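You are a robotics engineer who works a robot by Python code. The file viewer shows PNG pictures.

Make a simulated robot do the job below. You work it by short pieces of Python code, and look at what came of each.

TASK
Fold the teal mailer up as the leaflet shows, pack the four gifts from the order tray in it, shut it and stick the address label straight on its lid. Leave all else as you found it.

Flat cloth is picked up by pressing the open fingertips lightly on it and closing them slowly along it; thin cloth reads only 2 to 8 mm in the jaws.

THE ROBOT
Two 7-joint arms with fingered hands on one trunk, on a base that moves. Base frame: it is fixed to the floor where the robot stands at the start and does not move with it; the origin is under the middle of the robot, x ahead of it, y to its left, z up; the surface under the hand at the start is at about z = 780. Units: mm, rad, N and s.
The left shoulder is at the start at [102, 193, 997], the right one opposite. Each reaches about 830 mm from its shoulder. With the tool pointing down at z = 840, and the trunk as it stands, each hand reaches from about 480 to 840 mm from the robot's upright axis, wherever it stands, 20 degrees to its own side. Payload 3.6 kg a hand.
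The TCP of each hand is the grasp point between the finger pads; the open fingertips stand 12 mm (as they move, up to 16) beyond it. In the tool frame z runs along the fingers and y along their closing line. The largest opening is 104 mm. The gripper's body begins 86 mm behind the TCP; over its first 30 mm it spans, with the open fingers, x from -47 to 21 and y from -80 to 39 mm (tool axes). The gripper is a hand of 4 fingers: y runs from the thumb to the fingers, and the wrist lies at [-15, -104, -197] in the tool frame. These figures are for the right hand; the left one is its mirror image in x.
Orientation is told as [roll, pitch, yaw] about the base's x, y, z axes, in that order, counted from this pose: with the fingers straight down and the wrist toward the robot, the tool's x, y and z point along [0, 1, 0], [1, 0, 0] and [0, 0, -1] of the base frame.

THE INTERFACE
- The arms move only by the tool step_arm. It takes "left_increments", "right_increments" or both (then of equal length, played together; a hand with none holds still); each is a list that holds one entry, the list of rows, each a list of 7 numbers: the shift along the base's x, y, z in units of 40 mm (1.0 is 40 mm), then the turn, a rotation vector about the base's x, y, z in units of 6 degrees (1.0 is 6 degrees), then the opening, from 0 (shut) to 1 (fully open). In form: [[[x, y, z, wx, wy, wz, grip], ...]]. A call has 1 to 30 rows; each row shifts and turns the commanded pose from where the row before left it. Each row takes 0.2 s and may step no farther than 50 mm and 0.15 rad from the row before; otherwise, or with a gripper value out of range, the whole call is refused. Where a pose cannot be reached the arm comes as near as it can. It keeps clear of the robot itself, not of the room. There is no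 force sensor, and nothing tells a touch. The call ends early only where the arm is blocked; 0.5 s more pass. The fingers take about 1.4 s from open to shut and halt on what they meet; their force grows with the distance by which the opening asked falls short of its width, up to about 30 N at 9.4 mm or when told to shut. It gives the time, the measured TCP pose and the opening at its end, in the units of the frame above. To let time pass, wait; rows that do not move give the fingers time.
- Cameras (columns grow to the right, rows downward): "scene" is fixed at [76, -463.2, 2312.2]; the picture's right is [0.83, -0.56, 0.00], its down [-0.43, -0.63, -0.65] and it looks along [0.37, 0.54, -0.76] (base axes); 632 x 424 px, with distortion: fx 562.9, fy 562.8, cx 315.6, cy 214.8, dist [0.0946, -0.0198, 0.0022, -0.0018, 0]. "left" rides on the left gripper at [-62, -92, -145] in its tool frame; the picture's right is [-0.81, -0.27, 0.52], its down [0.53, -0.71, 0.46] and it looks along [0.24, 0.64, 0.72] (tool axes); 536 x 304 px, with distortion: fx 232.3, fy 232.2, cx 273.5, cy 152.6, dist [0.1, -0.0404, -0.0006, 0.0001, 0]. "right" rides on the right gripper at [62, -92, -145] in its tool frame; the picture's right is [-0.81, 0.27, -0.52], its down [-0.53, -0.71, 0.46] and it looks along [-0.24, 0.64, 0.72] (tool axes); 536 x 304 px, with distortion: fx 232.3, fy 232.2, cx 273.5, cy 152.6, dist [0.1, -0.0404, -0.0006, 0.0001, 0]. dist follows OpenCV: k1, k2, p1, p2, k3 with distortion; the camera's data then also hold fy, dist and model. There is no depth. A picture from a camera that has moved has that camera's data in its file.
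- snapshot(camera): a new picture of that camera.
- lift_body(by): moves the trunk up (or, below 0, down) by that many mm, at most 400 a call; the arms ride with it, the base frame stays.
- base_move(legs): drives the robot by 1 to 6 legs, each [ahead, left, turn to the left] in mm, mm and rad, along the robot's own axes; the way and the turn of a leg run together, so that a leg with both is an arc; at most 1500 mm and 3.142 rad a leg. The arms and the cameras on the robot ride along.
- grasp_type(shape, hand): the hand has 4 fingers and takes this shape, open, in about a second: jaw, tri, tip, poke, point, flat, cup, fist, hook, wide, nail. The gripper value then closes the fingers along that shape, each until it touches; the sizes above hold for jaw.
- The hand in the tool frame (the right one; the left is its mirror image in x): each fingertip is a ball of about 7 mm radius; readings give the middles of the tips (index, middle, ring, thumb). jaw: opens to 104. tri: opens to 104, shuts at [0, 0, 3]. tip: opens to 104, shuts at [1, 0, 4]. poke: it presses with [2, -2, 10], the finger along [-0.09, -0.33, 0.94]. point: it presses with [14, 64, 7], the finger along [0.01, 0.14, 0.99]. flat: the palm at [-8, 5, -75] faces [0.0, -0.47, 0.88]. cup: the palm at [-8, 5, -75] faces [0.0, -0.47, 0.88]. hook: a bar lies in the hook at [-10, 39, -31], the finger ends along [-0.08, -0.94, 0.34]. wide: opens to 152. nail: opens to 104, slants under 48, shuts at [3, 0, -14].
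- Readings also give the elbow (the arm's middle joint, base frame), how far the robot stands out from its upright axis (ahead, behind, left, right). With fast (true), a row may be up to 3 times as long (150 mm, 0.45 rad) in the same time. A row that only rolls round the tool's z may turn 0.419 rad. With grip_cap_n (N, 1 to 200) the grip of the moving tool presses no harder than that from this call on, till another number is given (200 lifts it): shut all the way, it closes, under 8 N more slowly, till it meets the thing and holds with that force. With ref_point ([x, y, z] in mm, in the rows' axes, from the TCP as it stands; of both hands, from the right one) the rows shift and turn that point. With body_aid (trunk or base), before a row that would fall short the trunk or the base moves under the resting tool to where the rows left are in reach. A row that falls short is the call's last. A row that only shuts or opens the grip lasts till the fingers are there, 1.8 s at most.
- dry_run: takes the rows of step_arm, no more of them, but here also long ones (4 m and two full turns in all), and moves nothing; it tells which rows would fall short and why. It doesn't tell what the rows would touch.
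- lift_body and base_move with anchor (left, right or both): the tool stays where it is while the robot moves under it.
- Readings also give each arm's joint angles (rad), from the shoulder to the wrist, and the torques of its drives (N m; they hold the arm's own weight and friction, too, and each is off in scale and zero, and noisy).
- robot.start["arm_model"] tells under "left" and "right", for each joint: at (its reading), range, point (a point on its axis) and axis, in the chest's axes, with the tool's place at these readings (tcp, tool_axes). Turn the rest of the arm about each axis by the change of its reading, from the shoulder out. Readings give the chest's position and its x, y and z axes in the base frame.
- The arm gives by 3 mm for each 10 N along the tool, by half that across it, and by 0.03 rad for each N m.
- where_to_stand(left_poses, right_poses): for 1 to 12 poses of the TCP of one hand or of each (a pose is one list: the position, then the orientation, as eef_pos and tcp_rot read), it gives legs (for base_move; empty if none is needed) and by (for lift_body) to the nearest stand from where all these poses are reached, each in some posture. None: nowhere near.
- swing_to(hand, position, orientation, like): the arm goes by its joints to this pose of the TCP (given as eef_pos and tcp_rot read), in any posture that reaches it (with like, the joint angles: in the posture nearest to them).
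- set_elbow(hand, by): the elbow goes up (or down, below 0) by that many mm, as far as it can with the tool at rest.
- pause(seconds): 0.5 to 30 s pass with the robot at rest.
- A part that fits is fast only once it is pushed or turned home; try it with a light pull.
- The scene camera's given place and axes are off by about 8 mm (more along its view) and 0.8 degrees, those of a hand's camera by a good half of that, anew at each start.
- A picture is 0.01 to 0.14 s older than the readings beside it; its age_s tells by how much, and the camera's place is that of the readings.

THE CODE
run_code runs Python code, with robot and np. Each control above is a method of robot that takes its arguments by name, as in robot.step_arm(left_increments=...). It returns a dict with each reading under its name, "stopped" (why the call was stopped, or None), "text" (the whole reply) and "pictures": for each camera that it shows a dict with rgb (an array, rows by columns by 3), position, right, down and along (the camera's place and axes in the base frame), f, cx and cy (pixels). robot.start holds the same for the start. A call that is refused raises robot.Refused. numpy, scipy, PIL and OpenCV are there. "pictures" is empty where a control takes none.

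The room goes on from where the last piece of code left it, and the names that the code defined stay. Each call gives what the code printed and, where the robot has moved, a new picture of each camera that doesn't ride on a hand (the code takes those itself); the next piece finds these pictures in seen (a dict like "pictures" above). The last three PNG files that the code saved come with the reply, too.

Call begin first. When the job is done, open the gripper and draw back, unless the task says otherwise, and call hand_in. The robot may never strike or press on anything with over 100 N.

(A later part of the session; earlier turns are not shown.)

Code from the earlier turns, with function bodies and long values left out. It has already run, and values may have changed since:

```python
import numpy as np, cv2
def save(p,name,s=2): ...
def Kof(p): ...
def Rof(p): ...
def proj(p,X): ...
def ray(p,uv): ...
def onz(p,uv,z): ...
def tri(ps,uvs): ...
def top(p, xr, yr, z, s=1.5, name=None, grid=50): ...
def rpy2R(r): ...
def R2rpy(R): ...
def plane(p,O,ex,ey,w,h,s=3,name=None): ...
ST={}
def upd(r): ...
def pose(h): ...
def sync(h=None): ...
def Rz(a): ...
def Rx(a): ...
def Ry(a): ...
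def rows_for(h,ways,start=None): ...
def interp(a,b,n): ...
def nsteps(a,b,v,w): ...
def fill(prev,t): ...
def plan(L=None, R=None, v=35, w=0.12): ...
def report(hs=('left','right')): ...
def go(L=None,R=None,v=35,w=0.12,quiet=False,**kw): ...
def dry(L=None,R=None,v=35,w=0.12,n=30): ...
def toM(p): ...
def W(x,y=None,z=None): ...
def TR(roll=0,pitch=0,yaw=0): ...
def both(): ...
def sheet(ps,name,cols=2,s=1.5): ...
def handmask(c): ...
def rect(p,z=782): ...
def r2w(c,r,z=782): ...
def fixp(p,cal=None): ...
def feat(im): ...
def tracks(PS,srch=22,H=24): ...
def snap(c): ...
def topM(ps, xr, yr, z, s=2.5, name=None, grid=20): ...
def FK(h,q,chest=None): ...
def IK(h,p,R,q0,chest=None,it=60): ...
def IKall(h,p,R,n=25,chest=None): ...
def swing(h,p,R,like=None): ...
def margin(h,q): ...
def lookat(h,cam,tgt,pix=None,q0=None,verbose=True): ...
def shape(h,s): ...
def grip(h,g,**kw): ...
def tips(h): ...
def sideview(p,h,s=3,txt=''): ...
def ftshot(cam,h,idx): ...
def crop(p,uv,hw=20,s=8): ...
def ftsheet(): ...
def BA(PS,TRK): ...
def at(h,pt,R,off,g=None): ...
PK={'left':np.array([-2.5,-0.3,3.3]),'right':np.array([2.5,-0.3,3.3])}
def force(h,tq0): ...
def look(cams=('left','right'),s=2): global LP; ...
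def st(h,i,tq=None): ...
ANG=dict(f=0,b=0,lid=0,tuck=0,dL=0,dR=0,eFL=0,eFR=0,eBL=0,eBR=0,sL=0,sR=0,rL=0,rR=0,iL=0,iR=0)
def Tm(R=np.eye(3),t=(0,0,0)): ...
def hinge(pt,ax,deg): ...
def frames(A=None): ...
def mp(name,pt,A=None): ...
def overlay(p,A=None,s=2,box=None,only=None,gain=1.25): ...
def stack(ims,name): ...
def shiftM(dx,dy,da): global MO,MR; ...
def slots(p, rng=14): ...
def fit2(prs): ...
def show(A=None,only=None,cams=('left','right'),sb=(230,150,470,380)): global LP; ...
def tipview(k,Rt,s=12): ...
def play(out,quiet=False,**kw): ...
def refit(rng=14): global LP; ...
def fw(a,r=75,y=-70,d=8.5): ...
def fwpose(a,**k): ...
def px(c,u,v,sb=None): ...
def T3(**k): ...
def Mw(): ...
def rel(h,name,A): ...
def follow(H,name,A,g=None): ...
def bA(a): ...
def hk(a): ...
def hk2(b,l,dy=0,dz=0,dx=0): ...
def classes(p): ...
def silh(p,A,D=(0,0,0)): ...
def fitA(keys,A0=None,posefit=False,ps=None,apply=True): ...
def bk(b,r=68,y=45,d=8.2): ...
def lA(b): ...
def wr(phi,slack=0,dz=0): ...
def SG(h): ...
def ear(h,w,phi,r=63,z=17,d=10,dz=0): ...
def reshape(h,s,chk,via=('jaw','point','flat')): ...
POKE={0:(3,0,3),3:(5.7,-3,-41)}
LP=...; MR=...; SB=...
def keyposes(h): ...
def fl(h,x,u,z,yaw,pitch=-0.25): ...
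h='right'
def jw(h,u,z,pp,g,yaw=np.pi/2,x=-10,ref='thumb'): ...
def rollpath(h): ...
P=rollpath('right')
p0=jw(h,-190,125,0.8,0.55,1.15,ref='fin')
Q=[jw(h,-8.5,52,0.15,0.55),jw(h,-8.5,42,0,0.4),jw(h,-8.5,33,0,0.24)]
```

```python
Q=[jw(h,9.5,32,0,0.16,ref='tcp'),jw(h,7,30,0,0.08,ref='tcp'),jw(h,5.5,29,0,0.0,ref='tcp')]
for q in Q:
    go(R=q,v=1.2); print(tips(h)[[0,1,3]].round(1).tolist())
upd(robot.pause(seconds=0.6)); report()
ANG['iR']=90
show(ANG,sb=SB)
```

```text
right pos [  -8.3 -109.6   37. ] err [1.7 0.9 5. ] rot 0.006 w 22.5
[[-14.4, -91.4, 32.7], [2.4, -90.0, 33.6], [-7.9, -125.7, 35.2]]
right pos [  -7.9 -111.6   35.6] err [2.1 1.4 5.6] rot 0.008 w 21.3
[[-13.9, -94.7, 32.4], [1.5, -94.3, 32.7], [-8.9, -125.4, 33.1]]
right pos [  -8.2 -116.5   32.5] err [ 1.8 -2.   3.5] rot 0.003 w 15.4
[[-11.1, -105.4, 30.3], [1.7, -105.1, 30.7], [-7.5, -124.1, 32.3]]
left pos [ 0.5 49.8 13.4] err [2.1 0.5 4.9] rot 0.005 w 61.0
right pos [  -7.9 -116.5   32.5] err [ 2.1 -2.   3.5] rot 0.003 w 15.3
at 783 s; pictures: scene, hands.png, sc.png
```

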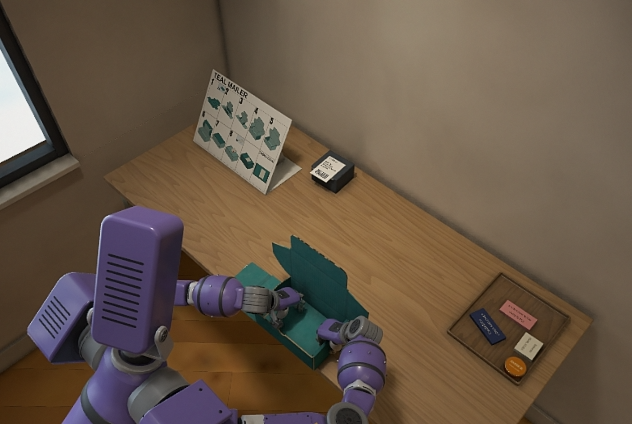

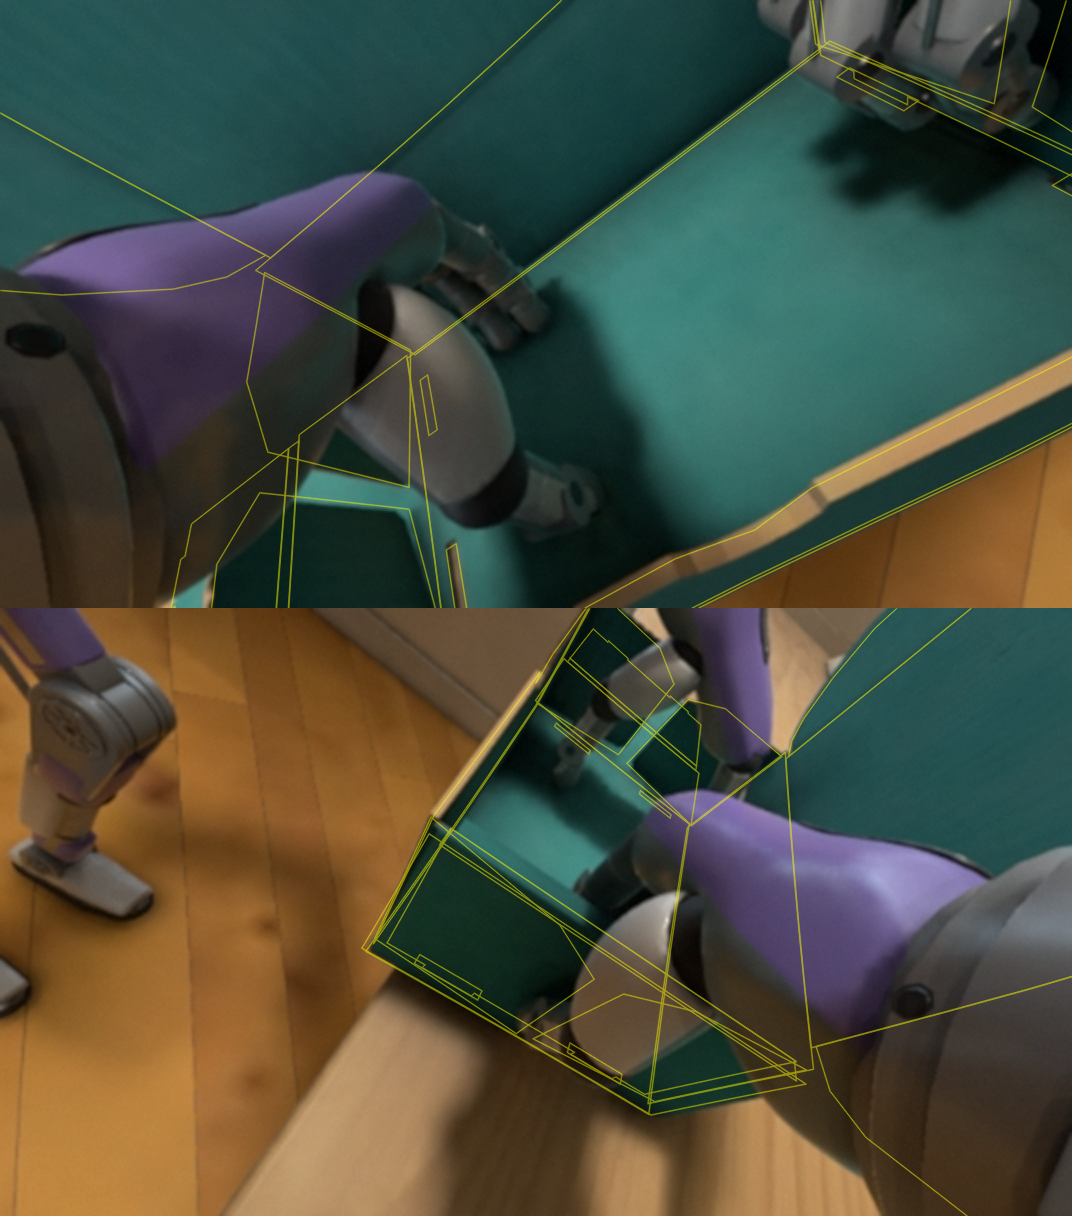

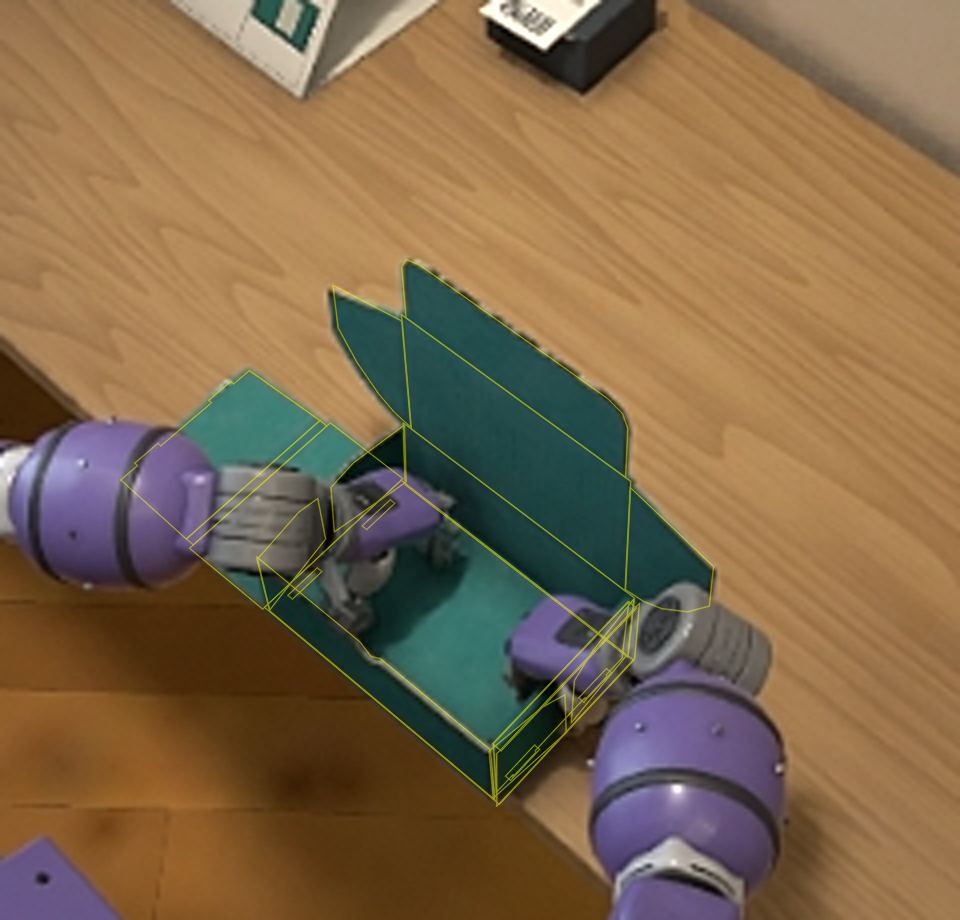

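```python
go(R=jw(h,5.5,36,0,0.0,ref='tcp'),v=3)
grip('right',0.4)
print(tips(h).round(1))
go(R=[jw(h,6,70,0,0.45,ref='tcp'),jw(h,0,125,0,0.5,ref='tcp')],v=12)
go(R=jw(h,-60,170,0,0.5,0.9,x=-40,ref='tcp'),v=25)
show(ANG,sb=SB)
from PIL import Image
im=LP['left']['rgb'] if isinstance(LP,dict) else None
print(type(LP))
Image.fromarray(np.clip(im[0:130,380:536].astype(float)*1.8,0,255).astype('uint8')).resize((936,780),Image.BICUBIC).save('z.png')
```

```text
right pos [  -8.9 -113.8   35.6] err [ 1.1  0.7 -0.4] rot 0.007 w 9.8
[[ -15.7  -86.6   32. ]
 [   2.2  -87.    31.1]
 [  18.6  -86.4   36.3]
 [  -8.6 -143.2   33.7]]
right pos [  -7.1 -120.6  124.8] err [ 2.9 -0.6 -0.2] rot 0.004 w 51.4
right pos [ -38.4 -181.7  169.6] err [ 1.6 -1.7 -0.4] rot 0.004 w 51.4
<class 'dict'>
at 791 s; pictures: scene, hands.png, sc.png, z.png
```

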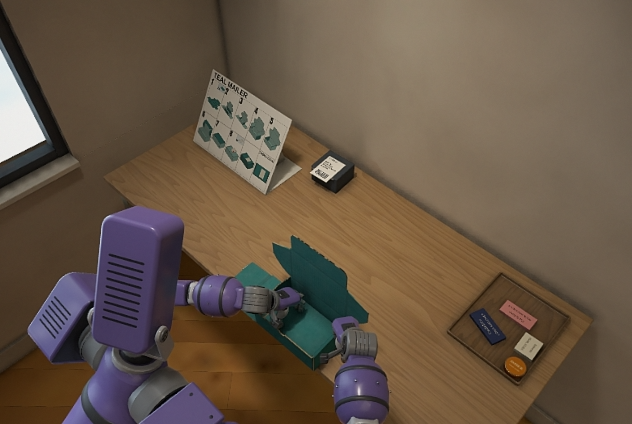

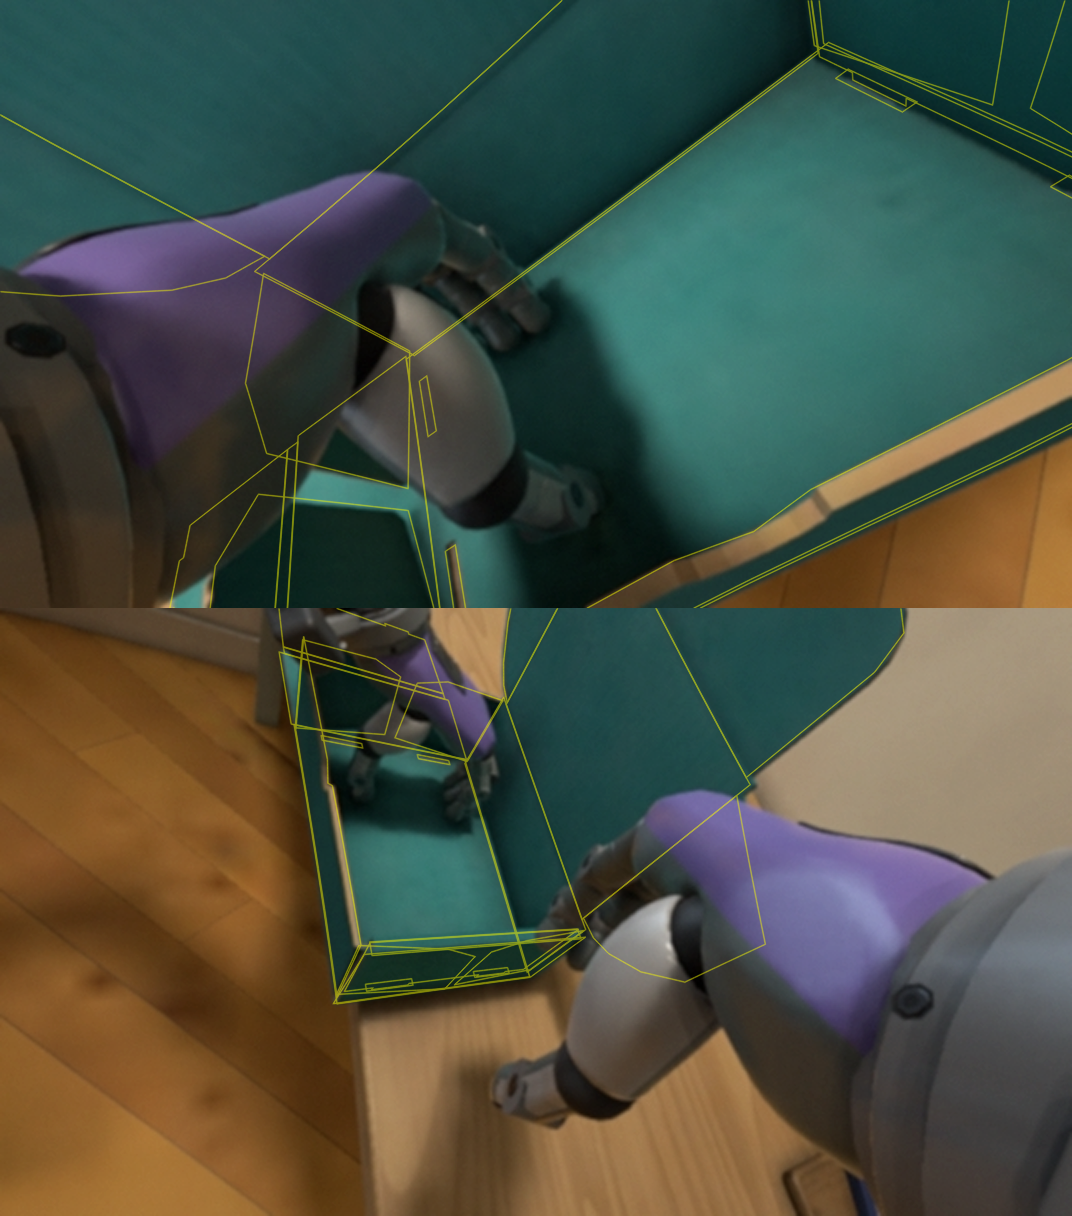

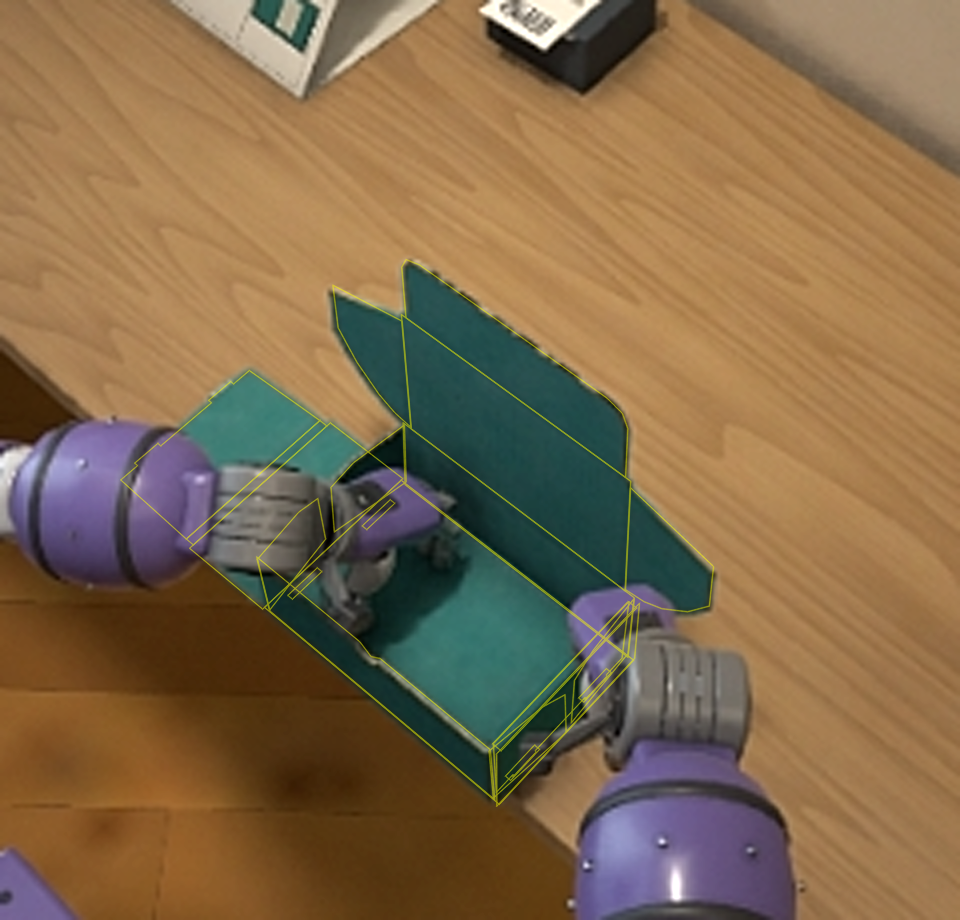

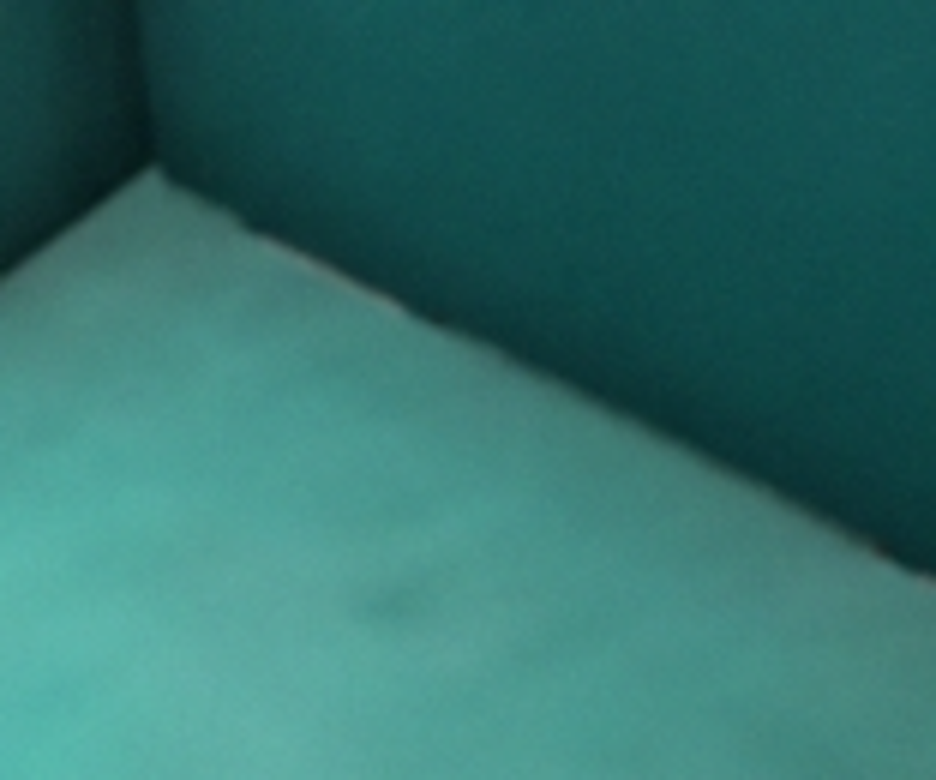

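```python
def edgeM(y):
    p0=np.array([463,260.1,781.]); d=np.array([-np.sin(0.212),np.cos(0.212),0])
    a=toM(p0); b=toM(p0+100*d)
    return a[0]+(y-a[1])*(b[0]-a[0])/(b[1]-a[1])
print([round(edgeM(y),1) for y in(-120,0,120,200,290)])
Z=np.zeros(3)
go(L=[at('left',(-2,50,30),TR(),Z,0.6),at('left',(-5,45,140),TR(),Z,0.6),at('left',(-20,240,150),TR(0,-0.1,0),Z,0.6)],v=25)
Pp=[at('right',(-15,-130,160),TR(0,0,0.4),Z,0.62),at('right',(-2,-50,140),TR(),Z,0.62),at('right',(-2,-50,30),TR(),Z,0.62)]
print(dry(R=Pp))
go(R=Pp[:2],v=25)
print(ST['right_joint angles'])
show(ANG,sb=SB)
r=fitA(['f','b','lid'],ANG,posefit=True,apply=False)
```

```text
[np.float64(-62.4), np.float64(-57.8), np.float64(-53.2), np.float64(-50.1), np.float64(-46.7)]
left pos [-18.8 241.4 152.2] err [1.2 1.4 2.2] rot 0.003 w 61.7
DRY(13 rows): right hand would fall short: row 6, 7, 8, 9 (row 6: joint 5, 7 at its end (1 is at the shoulder); short by 5.0 mm and 0.017 rad; another posture of the arm reaches the last pose; with body_aid the robot looks for a place from which the rows are in reach)
False
!! ['right hand out of reach, approached as far as the arm can: row 6 (row 6: joint 5, 7 at its end (1 is at the shoulder); short by 4.0 mm and 0.017 rad)']
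right pos [ -10.1 -114.7  155.5] err [ -8.1 -64.7  15.5] rot 0.322 w 63.4
[0.993, 0.059, -0.075, 2.026, -2.852, 1.892, 3.018]
fitA {'f': 89.5, 'b': 91.3, 'lid': -0.1} [ 0.19 -0.15 -0.01]
at 798 s; pictures: scene, hands.png, sc.png
```

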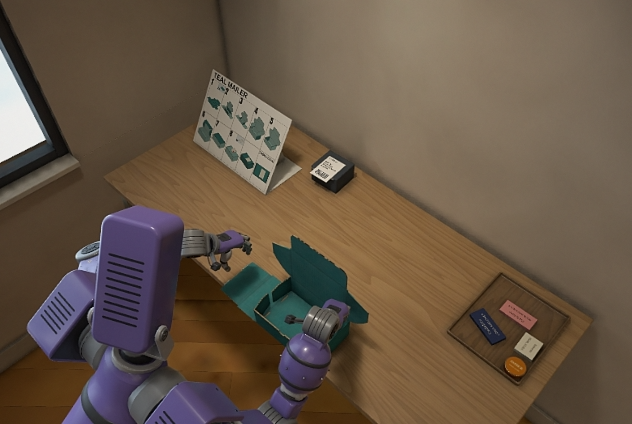

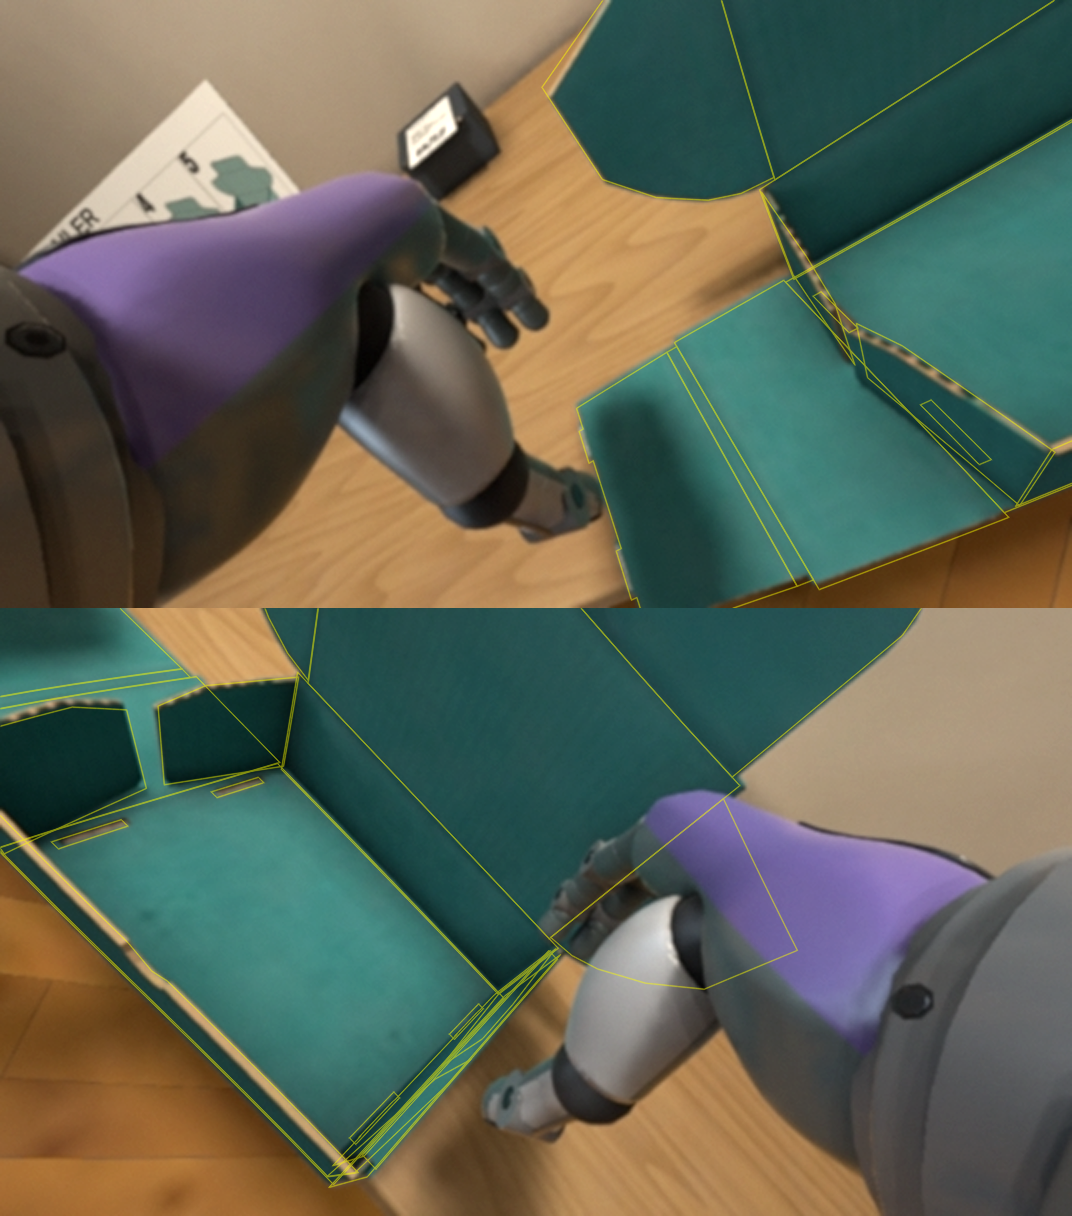

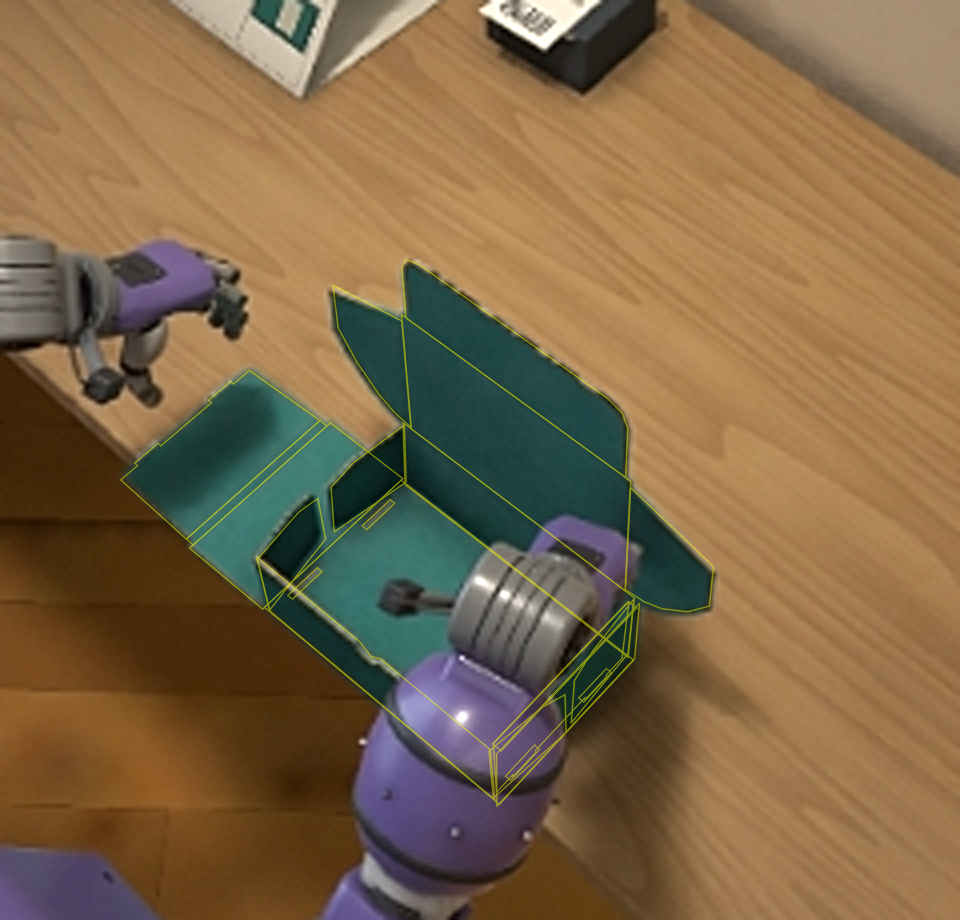

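```python
go(R=[at('right',(-30,-200,190),TR(0,0,0.6),Z,0.62),at('right',(-60,-400,220),TR(0,0,0.8),Z,0.62)],v=30)
wp=at('right',(-40,-380,200),TR(0,0,0.2),Z,0.62)
swing('right',wp[0],wp[1],like=[1.0,0.9,-0.8,1.9,0.4,-1.3,0.9])
Pp=[at('right',(-15,-130,160),TR(0,0,0.1),Z,0.62),at('right',(-2,-50,140),TR(),Z,0.62),at('right',(-2,-50,30),TR(),Z,0.62)]
print(dry(R=Pp))
for k in 'FB':
    for phi in (80,100,122):
        e=ear('left',k,phi); 
        print(k,phi,type(e),np.round(toM(e[0]+e[1]@PK['left']),1),np.round(MR.T@e[1],2).tolist())
```

```text
right pos [ -59.7 -401.3  218.8] err [ 0.3 -1.3 -1.2] rot 0.006 w 63.3
right pos [ -39.4 -381.3  197.9] err [ 0.6 -1.3 -2.1] rot 0.001 w 63.6
[1.127, 1.388, -0.506, 1.796, 1.415, -1.1, 0.068]
DRY(15 rows): every row is in reach
True
F 80 <class 'tuple'> [-15.7 135.8  17. ] [[0.83, 0.39, 0.4], [0.56, -0.58, -0.59], [0.0, 0.72, -0.7]]
F 100 <class 'tuple'> [-12.2 113.9  17. ] [[0.85, 0.37, 0.38], [0.53, -0.59, -0.61], [0.0, 0.72, -0.7]]
F 122 <class 'tuple'> [-17.3  90.1  17. ] [[0.87, 0.35, 0.36], [0.5, -0.6, -0.62], [0.0, 0.72, -0.7]]
B 80 <class 'tuple'> [ 15.7 135.8  17. ] [[0.99, 0.11, 0.11], [0.16, -0.69, -0.71], [0.0, 0.72, -0.7]]
B 100 <class 'tuple'> [ 12.2 113.9  17. ] [[0.97, 0.18, 0.18], [0.25, -0.67, -0.69], [0.0, 0.72, -0.7]]
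B 122 <class 'tuple'> [17.3 90.1 17. ] [[0.91, 0.28, 0.29], [0.41, -0.64, -0.65], [0.0, 0.72, -0.7]]
at 804 s; pictures: scene
```

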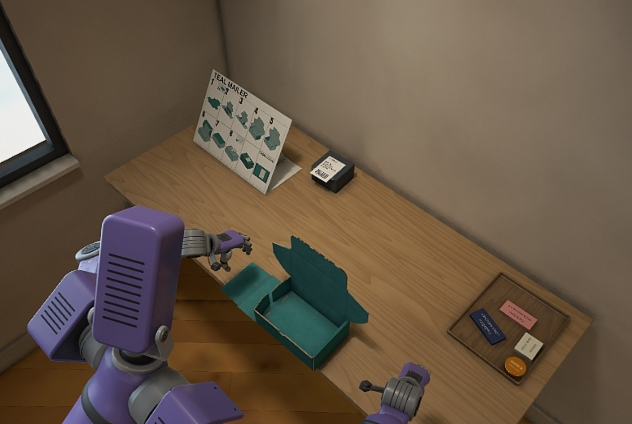

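```python
go(R=Pp,v=25)
go(R=at('right',(-2,-50,8),TR(),Z,0.62),v=5); print(tips('right').round(1))
reshape('left','poke',POKE)
e=ear('left','F',60)
pre=(e[0]+np.array([0,0,60.]),e[1],e[2])
PF=[ear('left','F',p) for p in (60,75,90,105,118,130)]
print(dry(L=[pre]+PF,v=40))
```

```text
right pos [ -1.1 -49.6  30.2] err [0.9 0.4 0.2] rot 0.003 w 63.6
right pos [ -1.6 -50.5  14.1] err [ 0.4 -0.5  6.1] rot 0.006 w 63.3
[[ 36.3 -44.8  10.4]
 [ 36.3 -61.3  10.7]
 [ 37.9 -78.7  14.1]
 [-42.9 -50.3  11. ]]
poke ok None
DRY(17 rows): every row is in reach
True
at 812 s; pictures: scene
```

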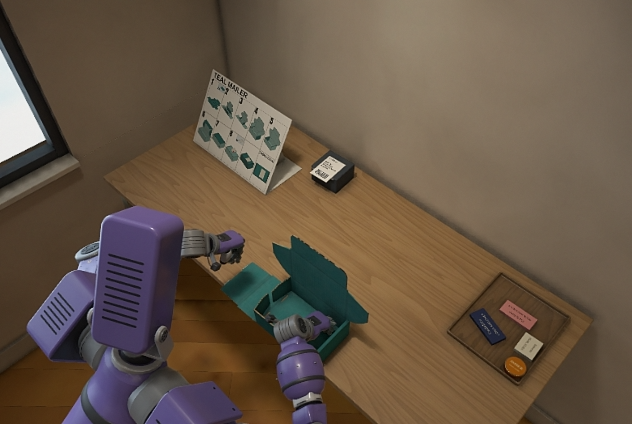

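```python
go(L=[pre,PF[0]],v=25); go(L=PF[1:],v=7); print(tips('left')[0].round(1))
go(L=[ear('left','F',p) for p in (115,100,85,68)],v=12)
PB=[ear('left','B',p) for p in (68,80,92,105,118,128)]
print(dry(L=PB))
go(L=PB[0],v=15); go(L=PB[1:],v=7); print(tips('left')[0].round(1))
go(L=[ear('left','B',p) for p in (115,100,85,68)],v=12)
go(L=at('left',(-20,230,110),TR(0,-0.4,-0.6),Z),v=25)
ANG['eFL']=90; ANG['eBL']=90
show(ANG,sb=SB)
```

```text
left pos [-23.6 158.4  19.9] err [2.1 0.  0.4] rot 0.005 w 0.1
left pos [-18.2  86.9  20.2] err [2.  1.7 0.7] rot 0.002 w 0.1
[-18.2  83.8  18.7]
left pos [-17.9 152.3  21.6] err [2.7 1.2 2.1] rot 0.007 w 0.1
DRY(10 rows): every row is in reach
True
left pos [ 25.2 151.4  22.1] err [1.7 1.  2.6] rot 0.005 w 0.1
left pos [23.4 88.1 20.7] err [1.8 1.  1.2] rot 0.004 w 0.1
[21.9 84.1 19.3]
left pos [ 25.5 149.9  20.8] err [ 2.  -0.5  1.3] rot 0.005 w 0.1
left pos [-18.4 230.6 109.9] err [ 1.6  0.6 -0.1] rot 0.004 w 0.1
at 830 s; pictures: scene, hands.png, sc.png
```

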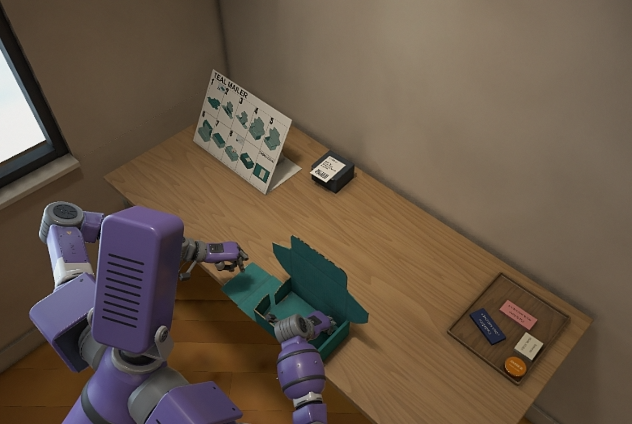

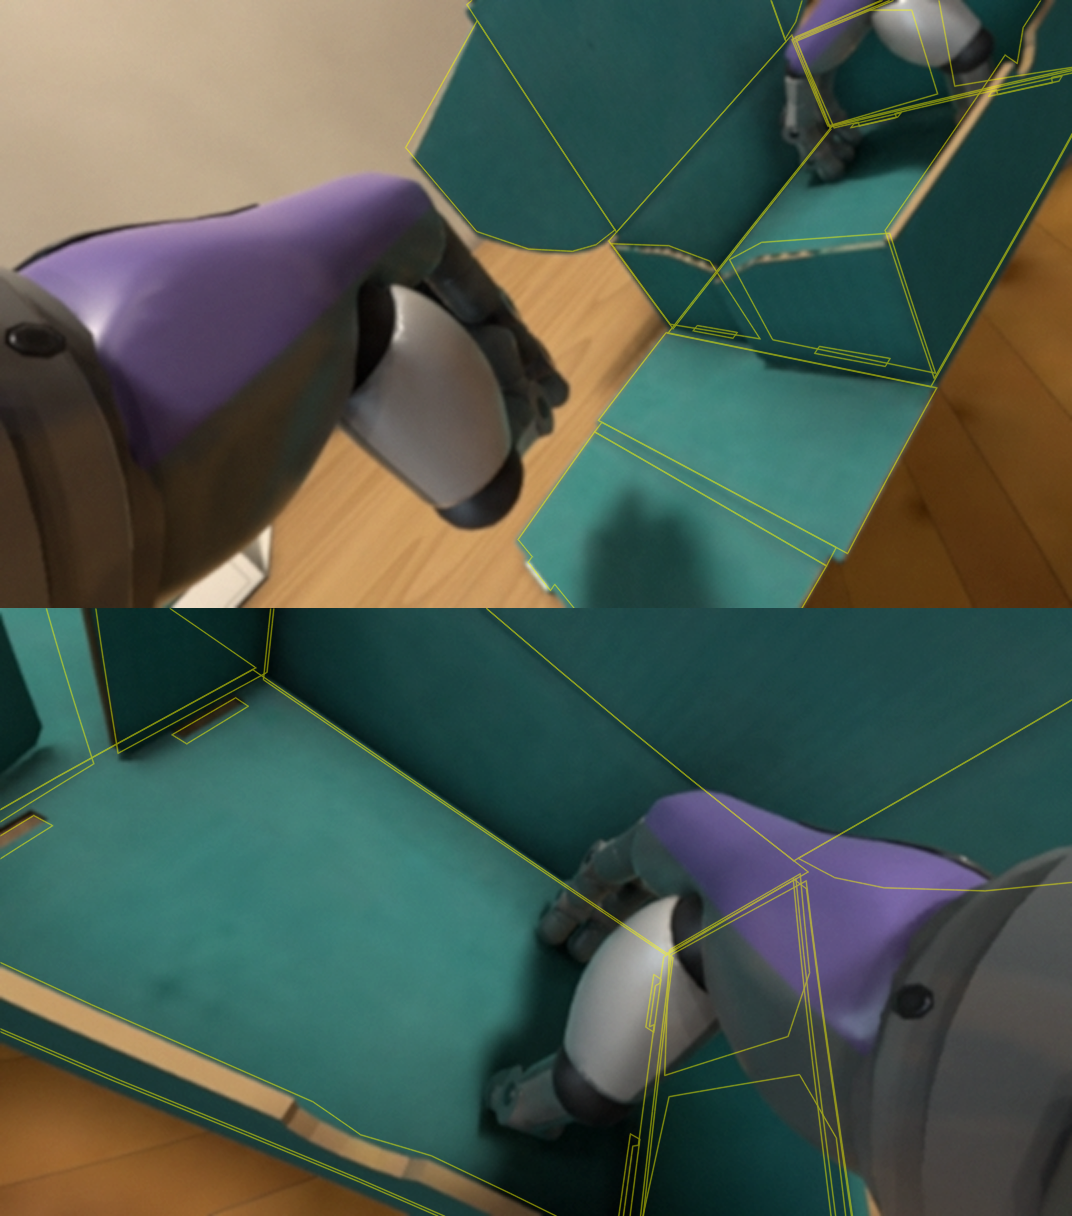

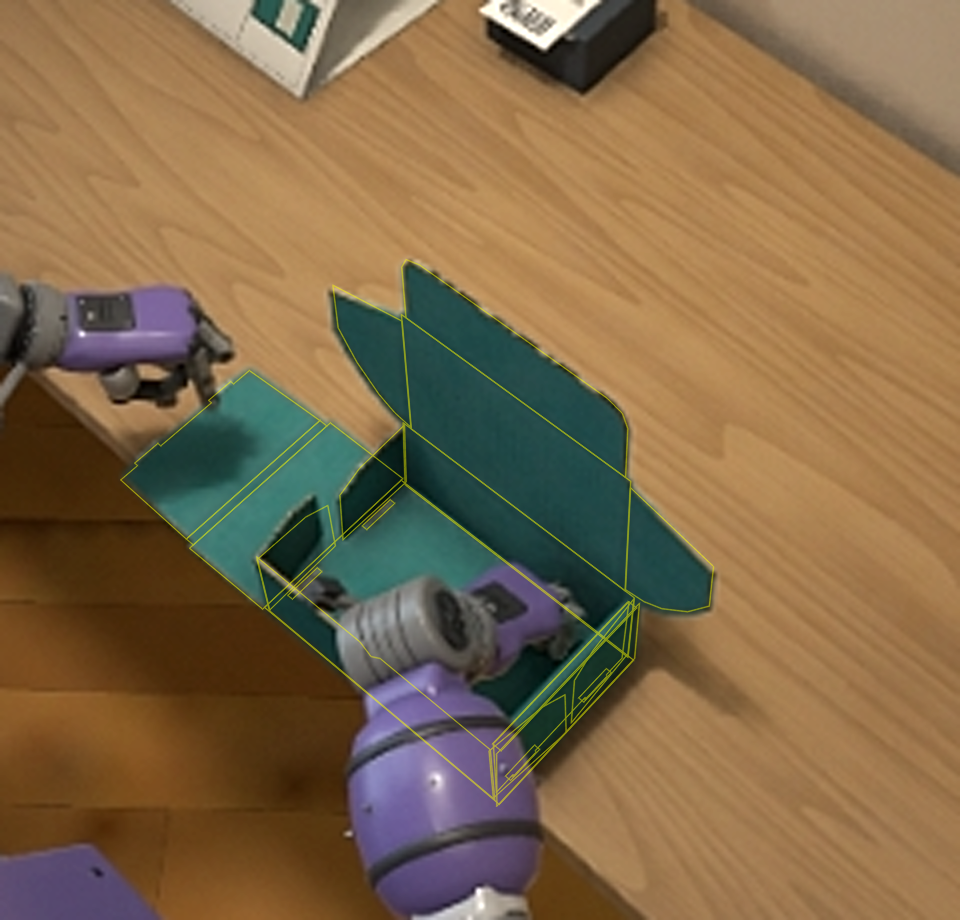

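```python
go(L=[pre,PF[0]],v=25,quiet=True); go(L=PF[1:]+[ear('left','F',132)],v=7); print(tips('left')[0].round(1))
go(L=[ear('left','F',p) for p in (115,100,85,68)],v=12,quiet=True)
go(L=at('left',(-40,230,110),TR(0,-0.4,-0.6),Z),v=25)
show(ANG,sb=SB)
```

```text
left pos [-19.2  85.   20.3] err [2.2 1.6 0.8] rot 0.004 w 0.1
[-19.9  82.8  17.8]
left pos [-39.1 231.9 111. ] err [0.9 1.9 1. ] rot 0.001 w 0.1
at 840 s; pictures: scene, hands.png, sc.png
```

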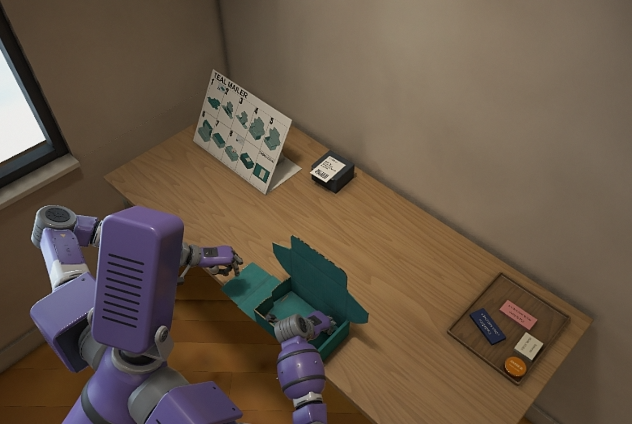

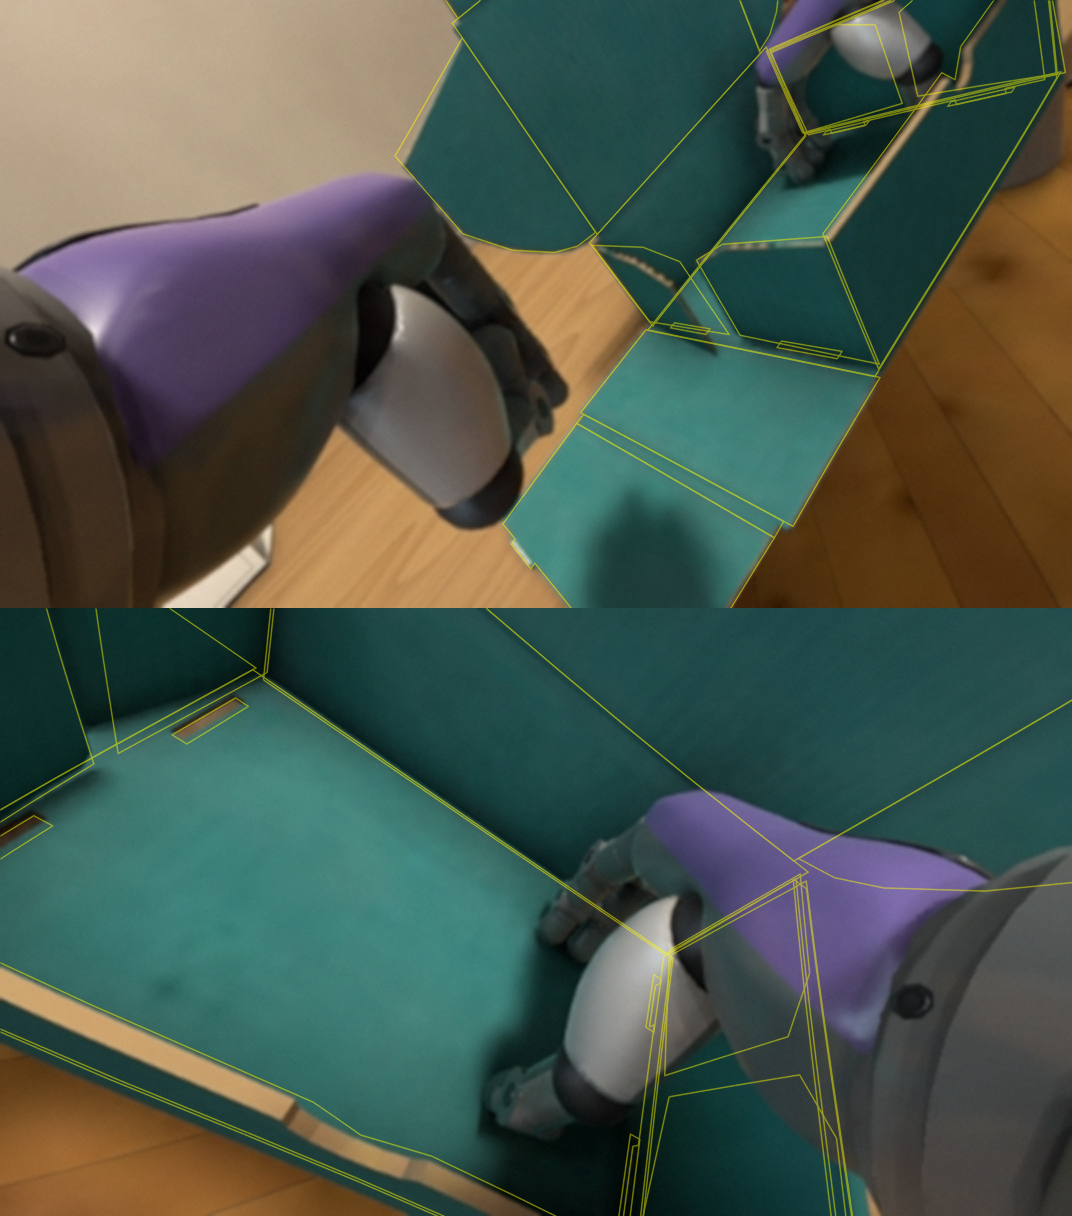

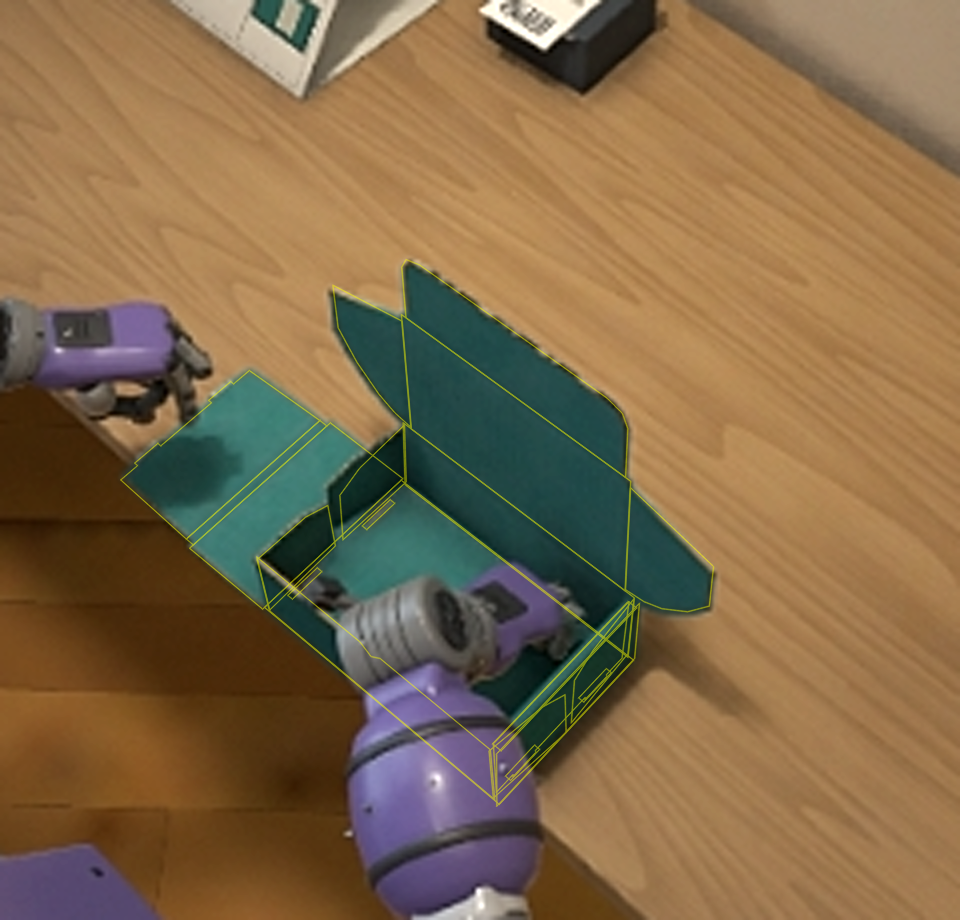

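```python
e=ear('left','B',62); preB=(e[0]+np.array([0,0,70.]),e[1],e[2])
go(L=[preB,e],v=25,quiet=True); go(L=PB[1:],v=7); print(tips('left')[0].round(1))
def up_(e,dz): return (e[0]+np.array([0,0,dz*1.0]),e[1],e[2])
go(L=[up_(ear('left','B',124),25),up_(ear('left','B',116),42),up_(ear('left','B',112),80)],v=10)
go(L=[up_(ear('left','B',70),85),at('left',(-40,230,110),TR(0,-0.4,-0.6),Z)],v=25)
show(ANG,sb=SB)
```

```text
left pos [23.7 89.5 20.2] err [2.1 2.5 0.7] rot 0.003 w 0.1
[21.9 87.7 17.2]
left pos [ 17.3 104.5  99.1] err [ 1.8  0.9 -0.4] rot 0.003 w 0.1
left pos [-38.6 228.7 110.8] err [ 1.4 -1.3  0.8] rot 0.007 w 0.1
at 850 s; pictures: scene, hands.png, sc.png
```

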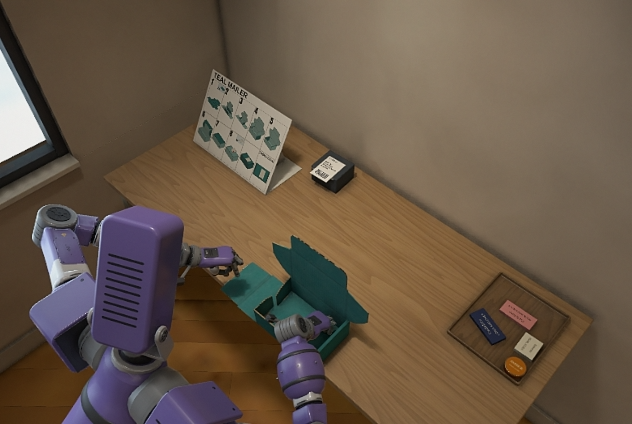

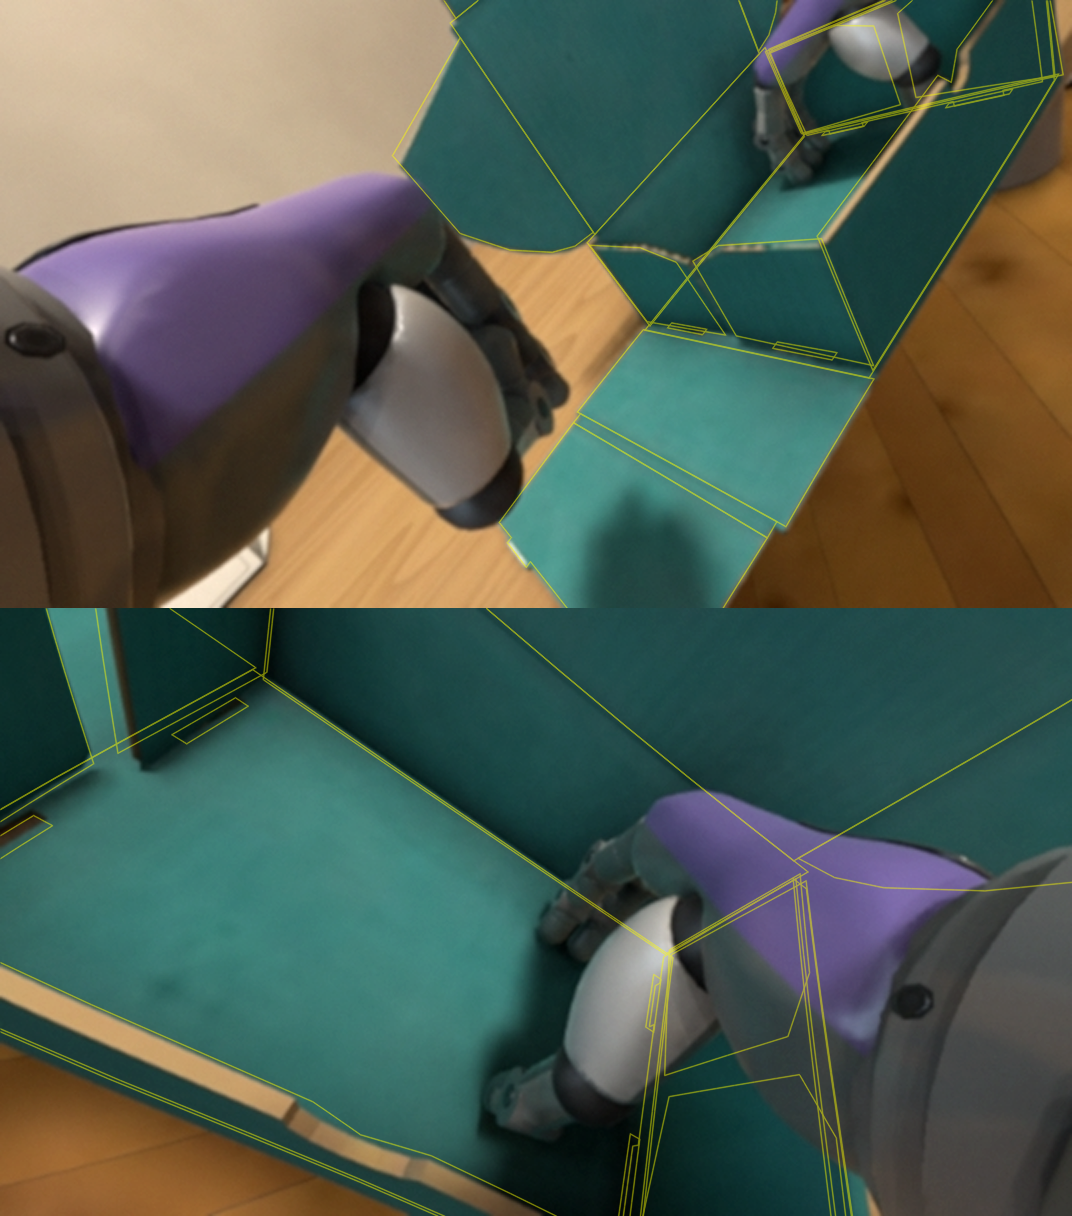

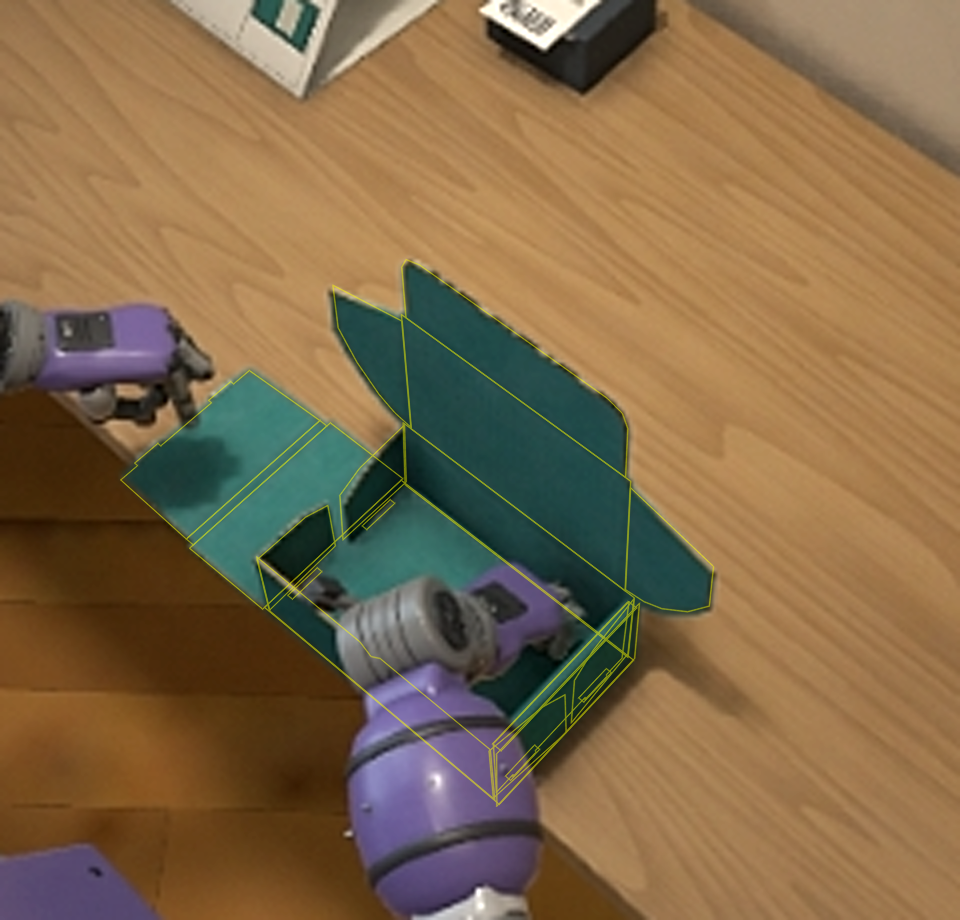

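```python
h='left'
go(L=at('left',(-70,260,165),TR(0,-0.25,-0.2),Z),v=25)
shape('left','flat'); print(ST['left_fingertips'],ST['left_joint angles'])
P=[fl(h,45,-100,215,0),fl(h,50,35,215,0),fl(h,108,35,212,0)]
P=[(a,b,1.0) for a,b,c in P]
print(dry(L=P))
go(L=P[:2],v=25); go(L=P[2],v=8); print(tips(h).round(1))
go(L=[P[1],P[0]],v=25)
show(ANG,sb=SB)
r=fitA(['b','lid','dL'],ANG,posefit=True,apply=True); ANG.update(r)
```

```text
left pos [-68.9 260.  165.5] err [ 1.1 -0.   0.5] rot 0.007 w 0.1
[[-10.9, 93.0, -20.5], [10.5, 103.0, -15.9], [33.1, 93.0, -18.5], [-44.2, 55.0, -48.8]] [2.234, 1.48, -2.025, 2.464, 0.525, -0.902, 1.229]
DRY(8 rows): every row is in reach
True
left pos [-46.8  75.2 168.7] err [ 1.1 -0.1  0.7] rot 0.000 w 0.0
left pos [ 10.2  74.8 165. ] err [ 0.1 -0.5 -0. ] rot 0.000 w 0.0
[[ 97.3  63.  213.3]
 [108.8  85.3 209.6]
 [ 98.5 107.6 212.7]
 [ 52.4  34.2 225.4]]
left pos [-52.6 211.2 168.7] err [0.4 0.9 0.7] rot 0.004 w 0.0
fitA {'b': 81.2, 'lid': 3.1, 'dL': 6.2} [-2.24  0.86 -0.02]
M: [517.96 268.55 781.  ] 0.22936313605000042
at 859 s; pictures: scene, hands.png, sc.png
```

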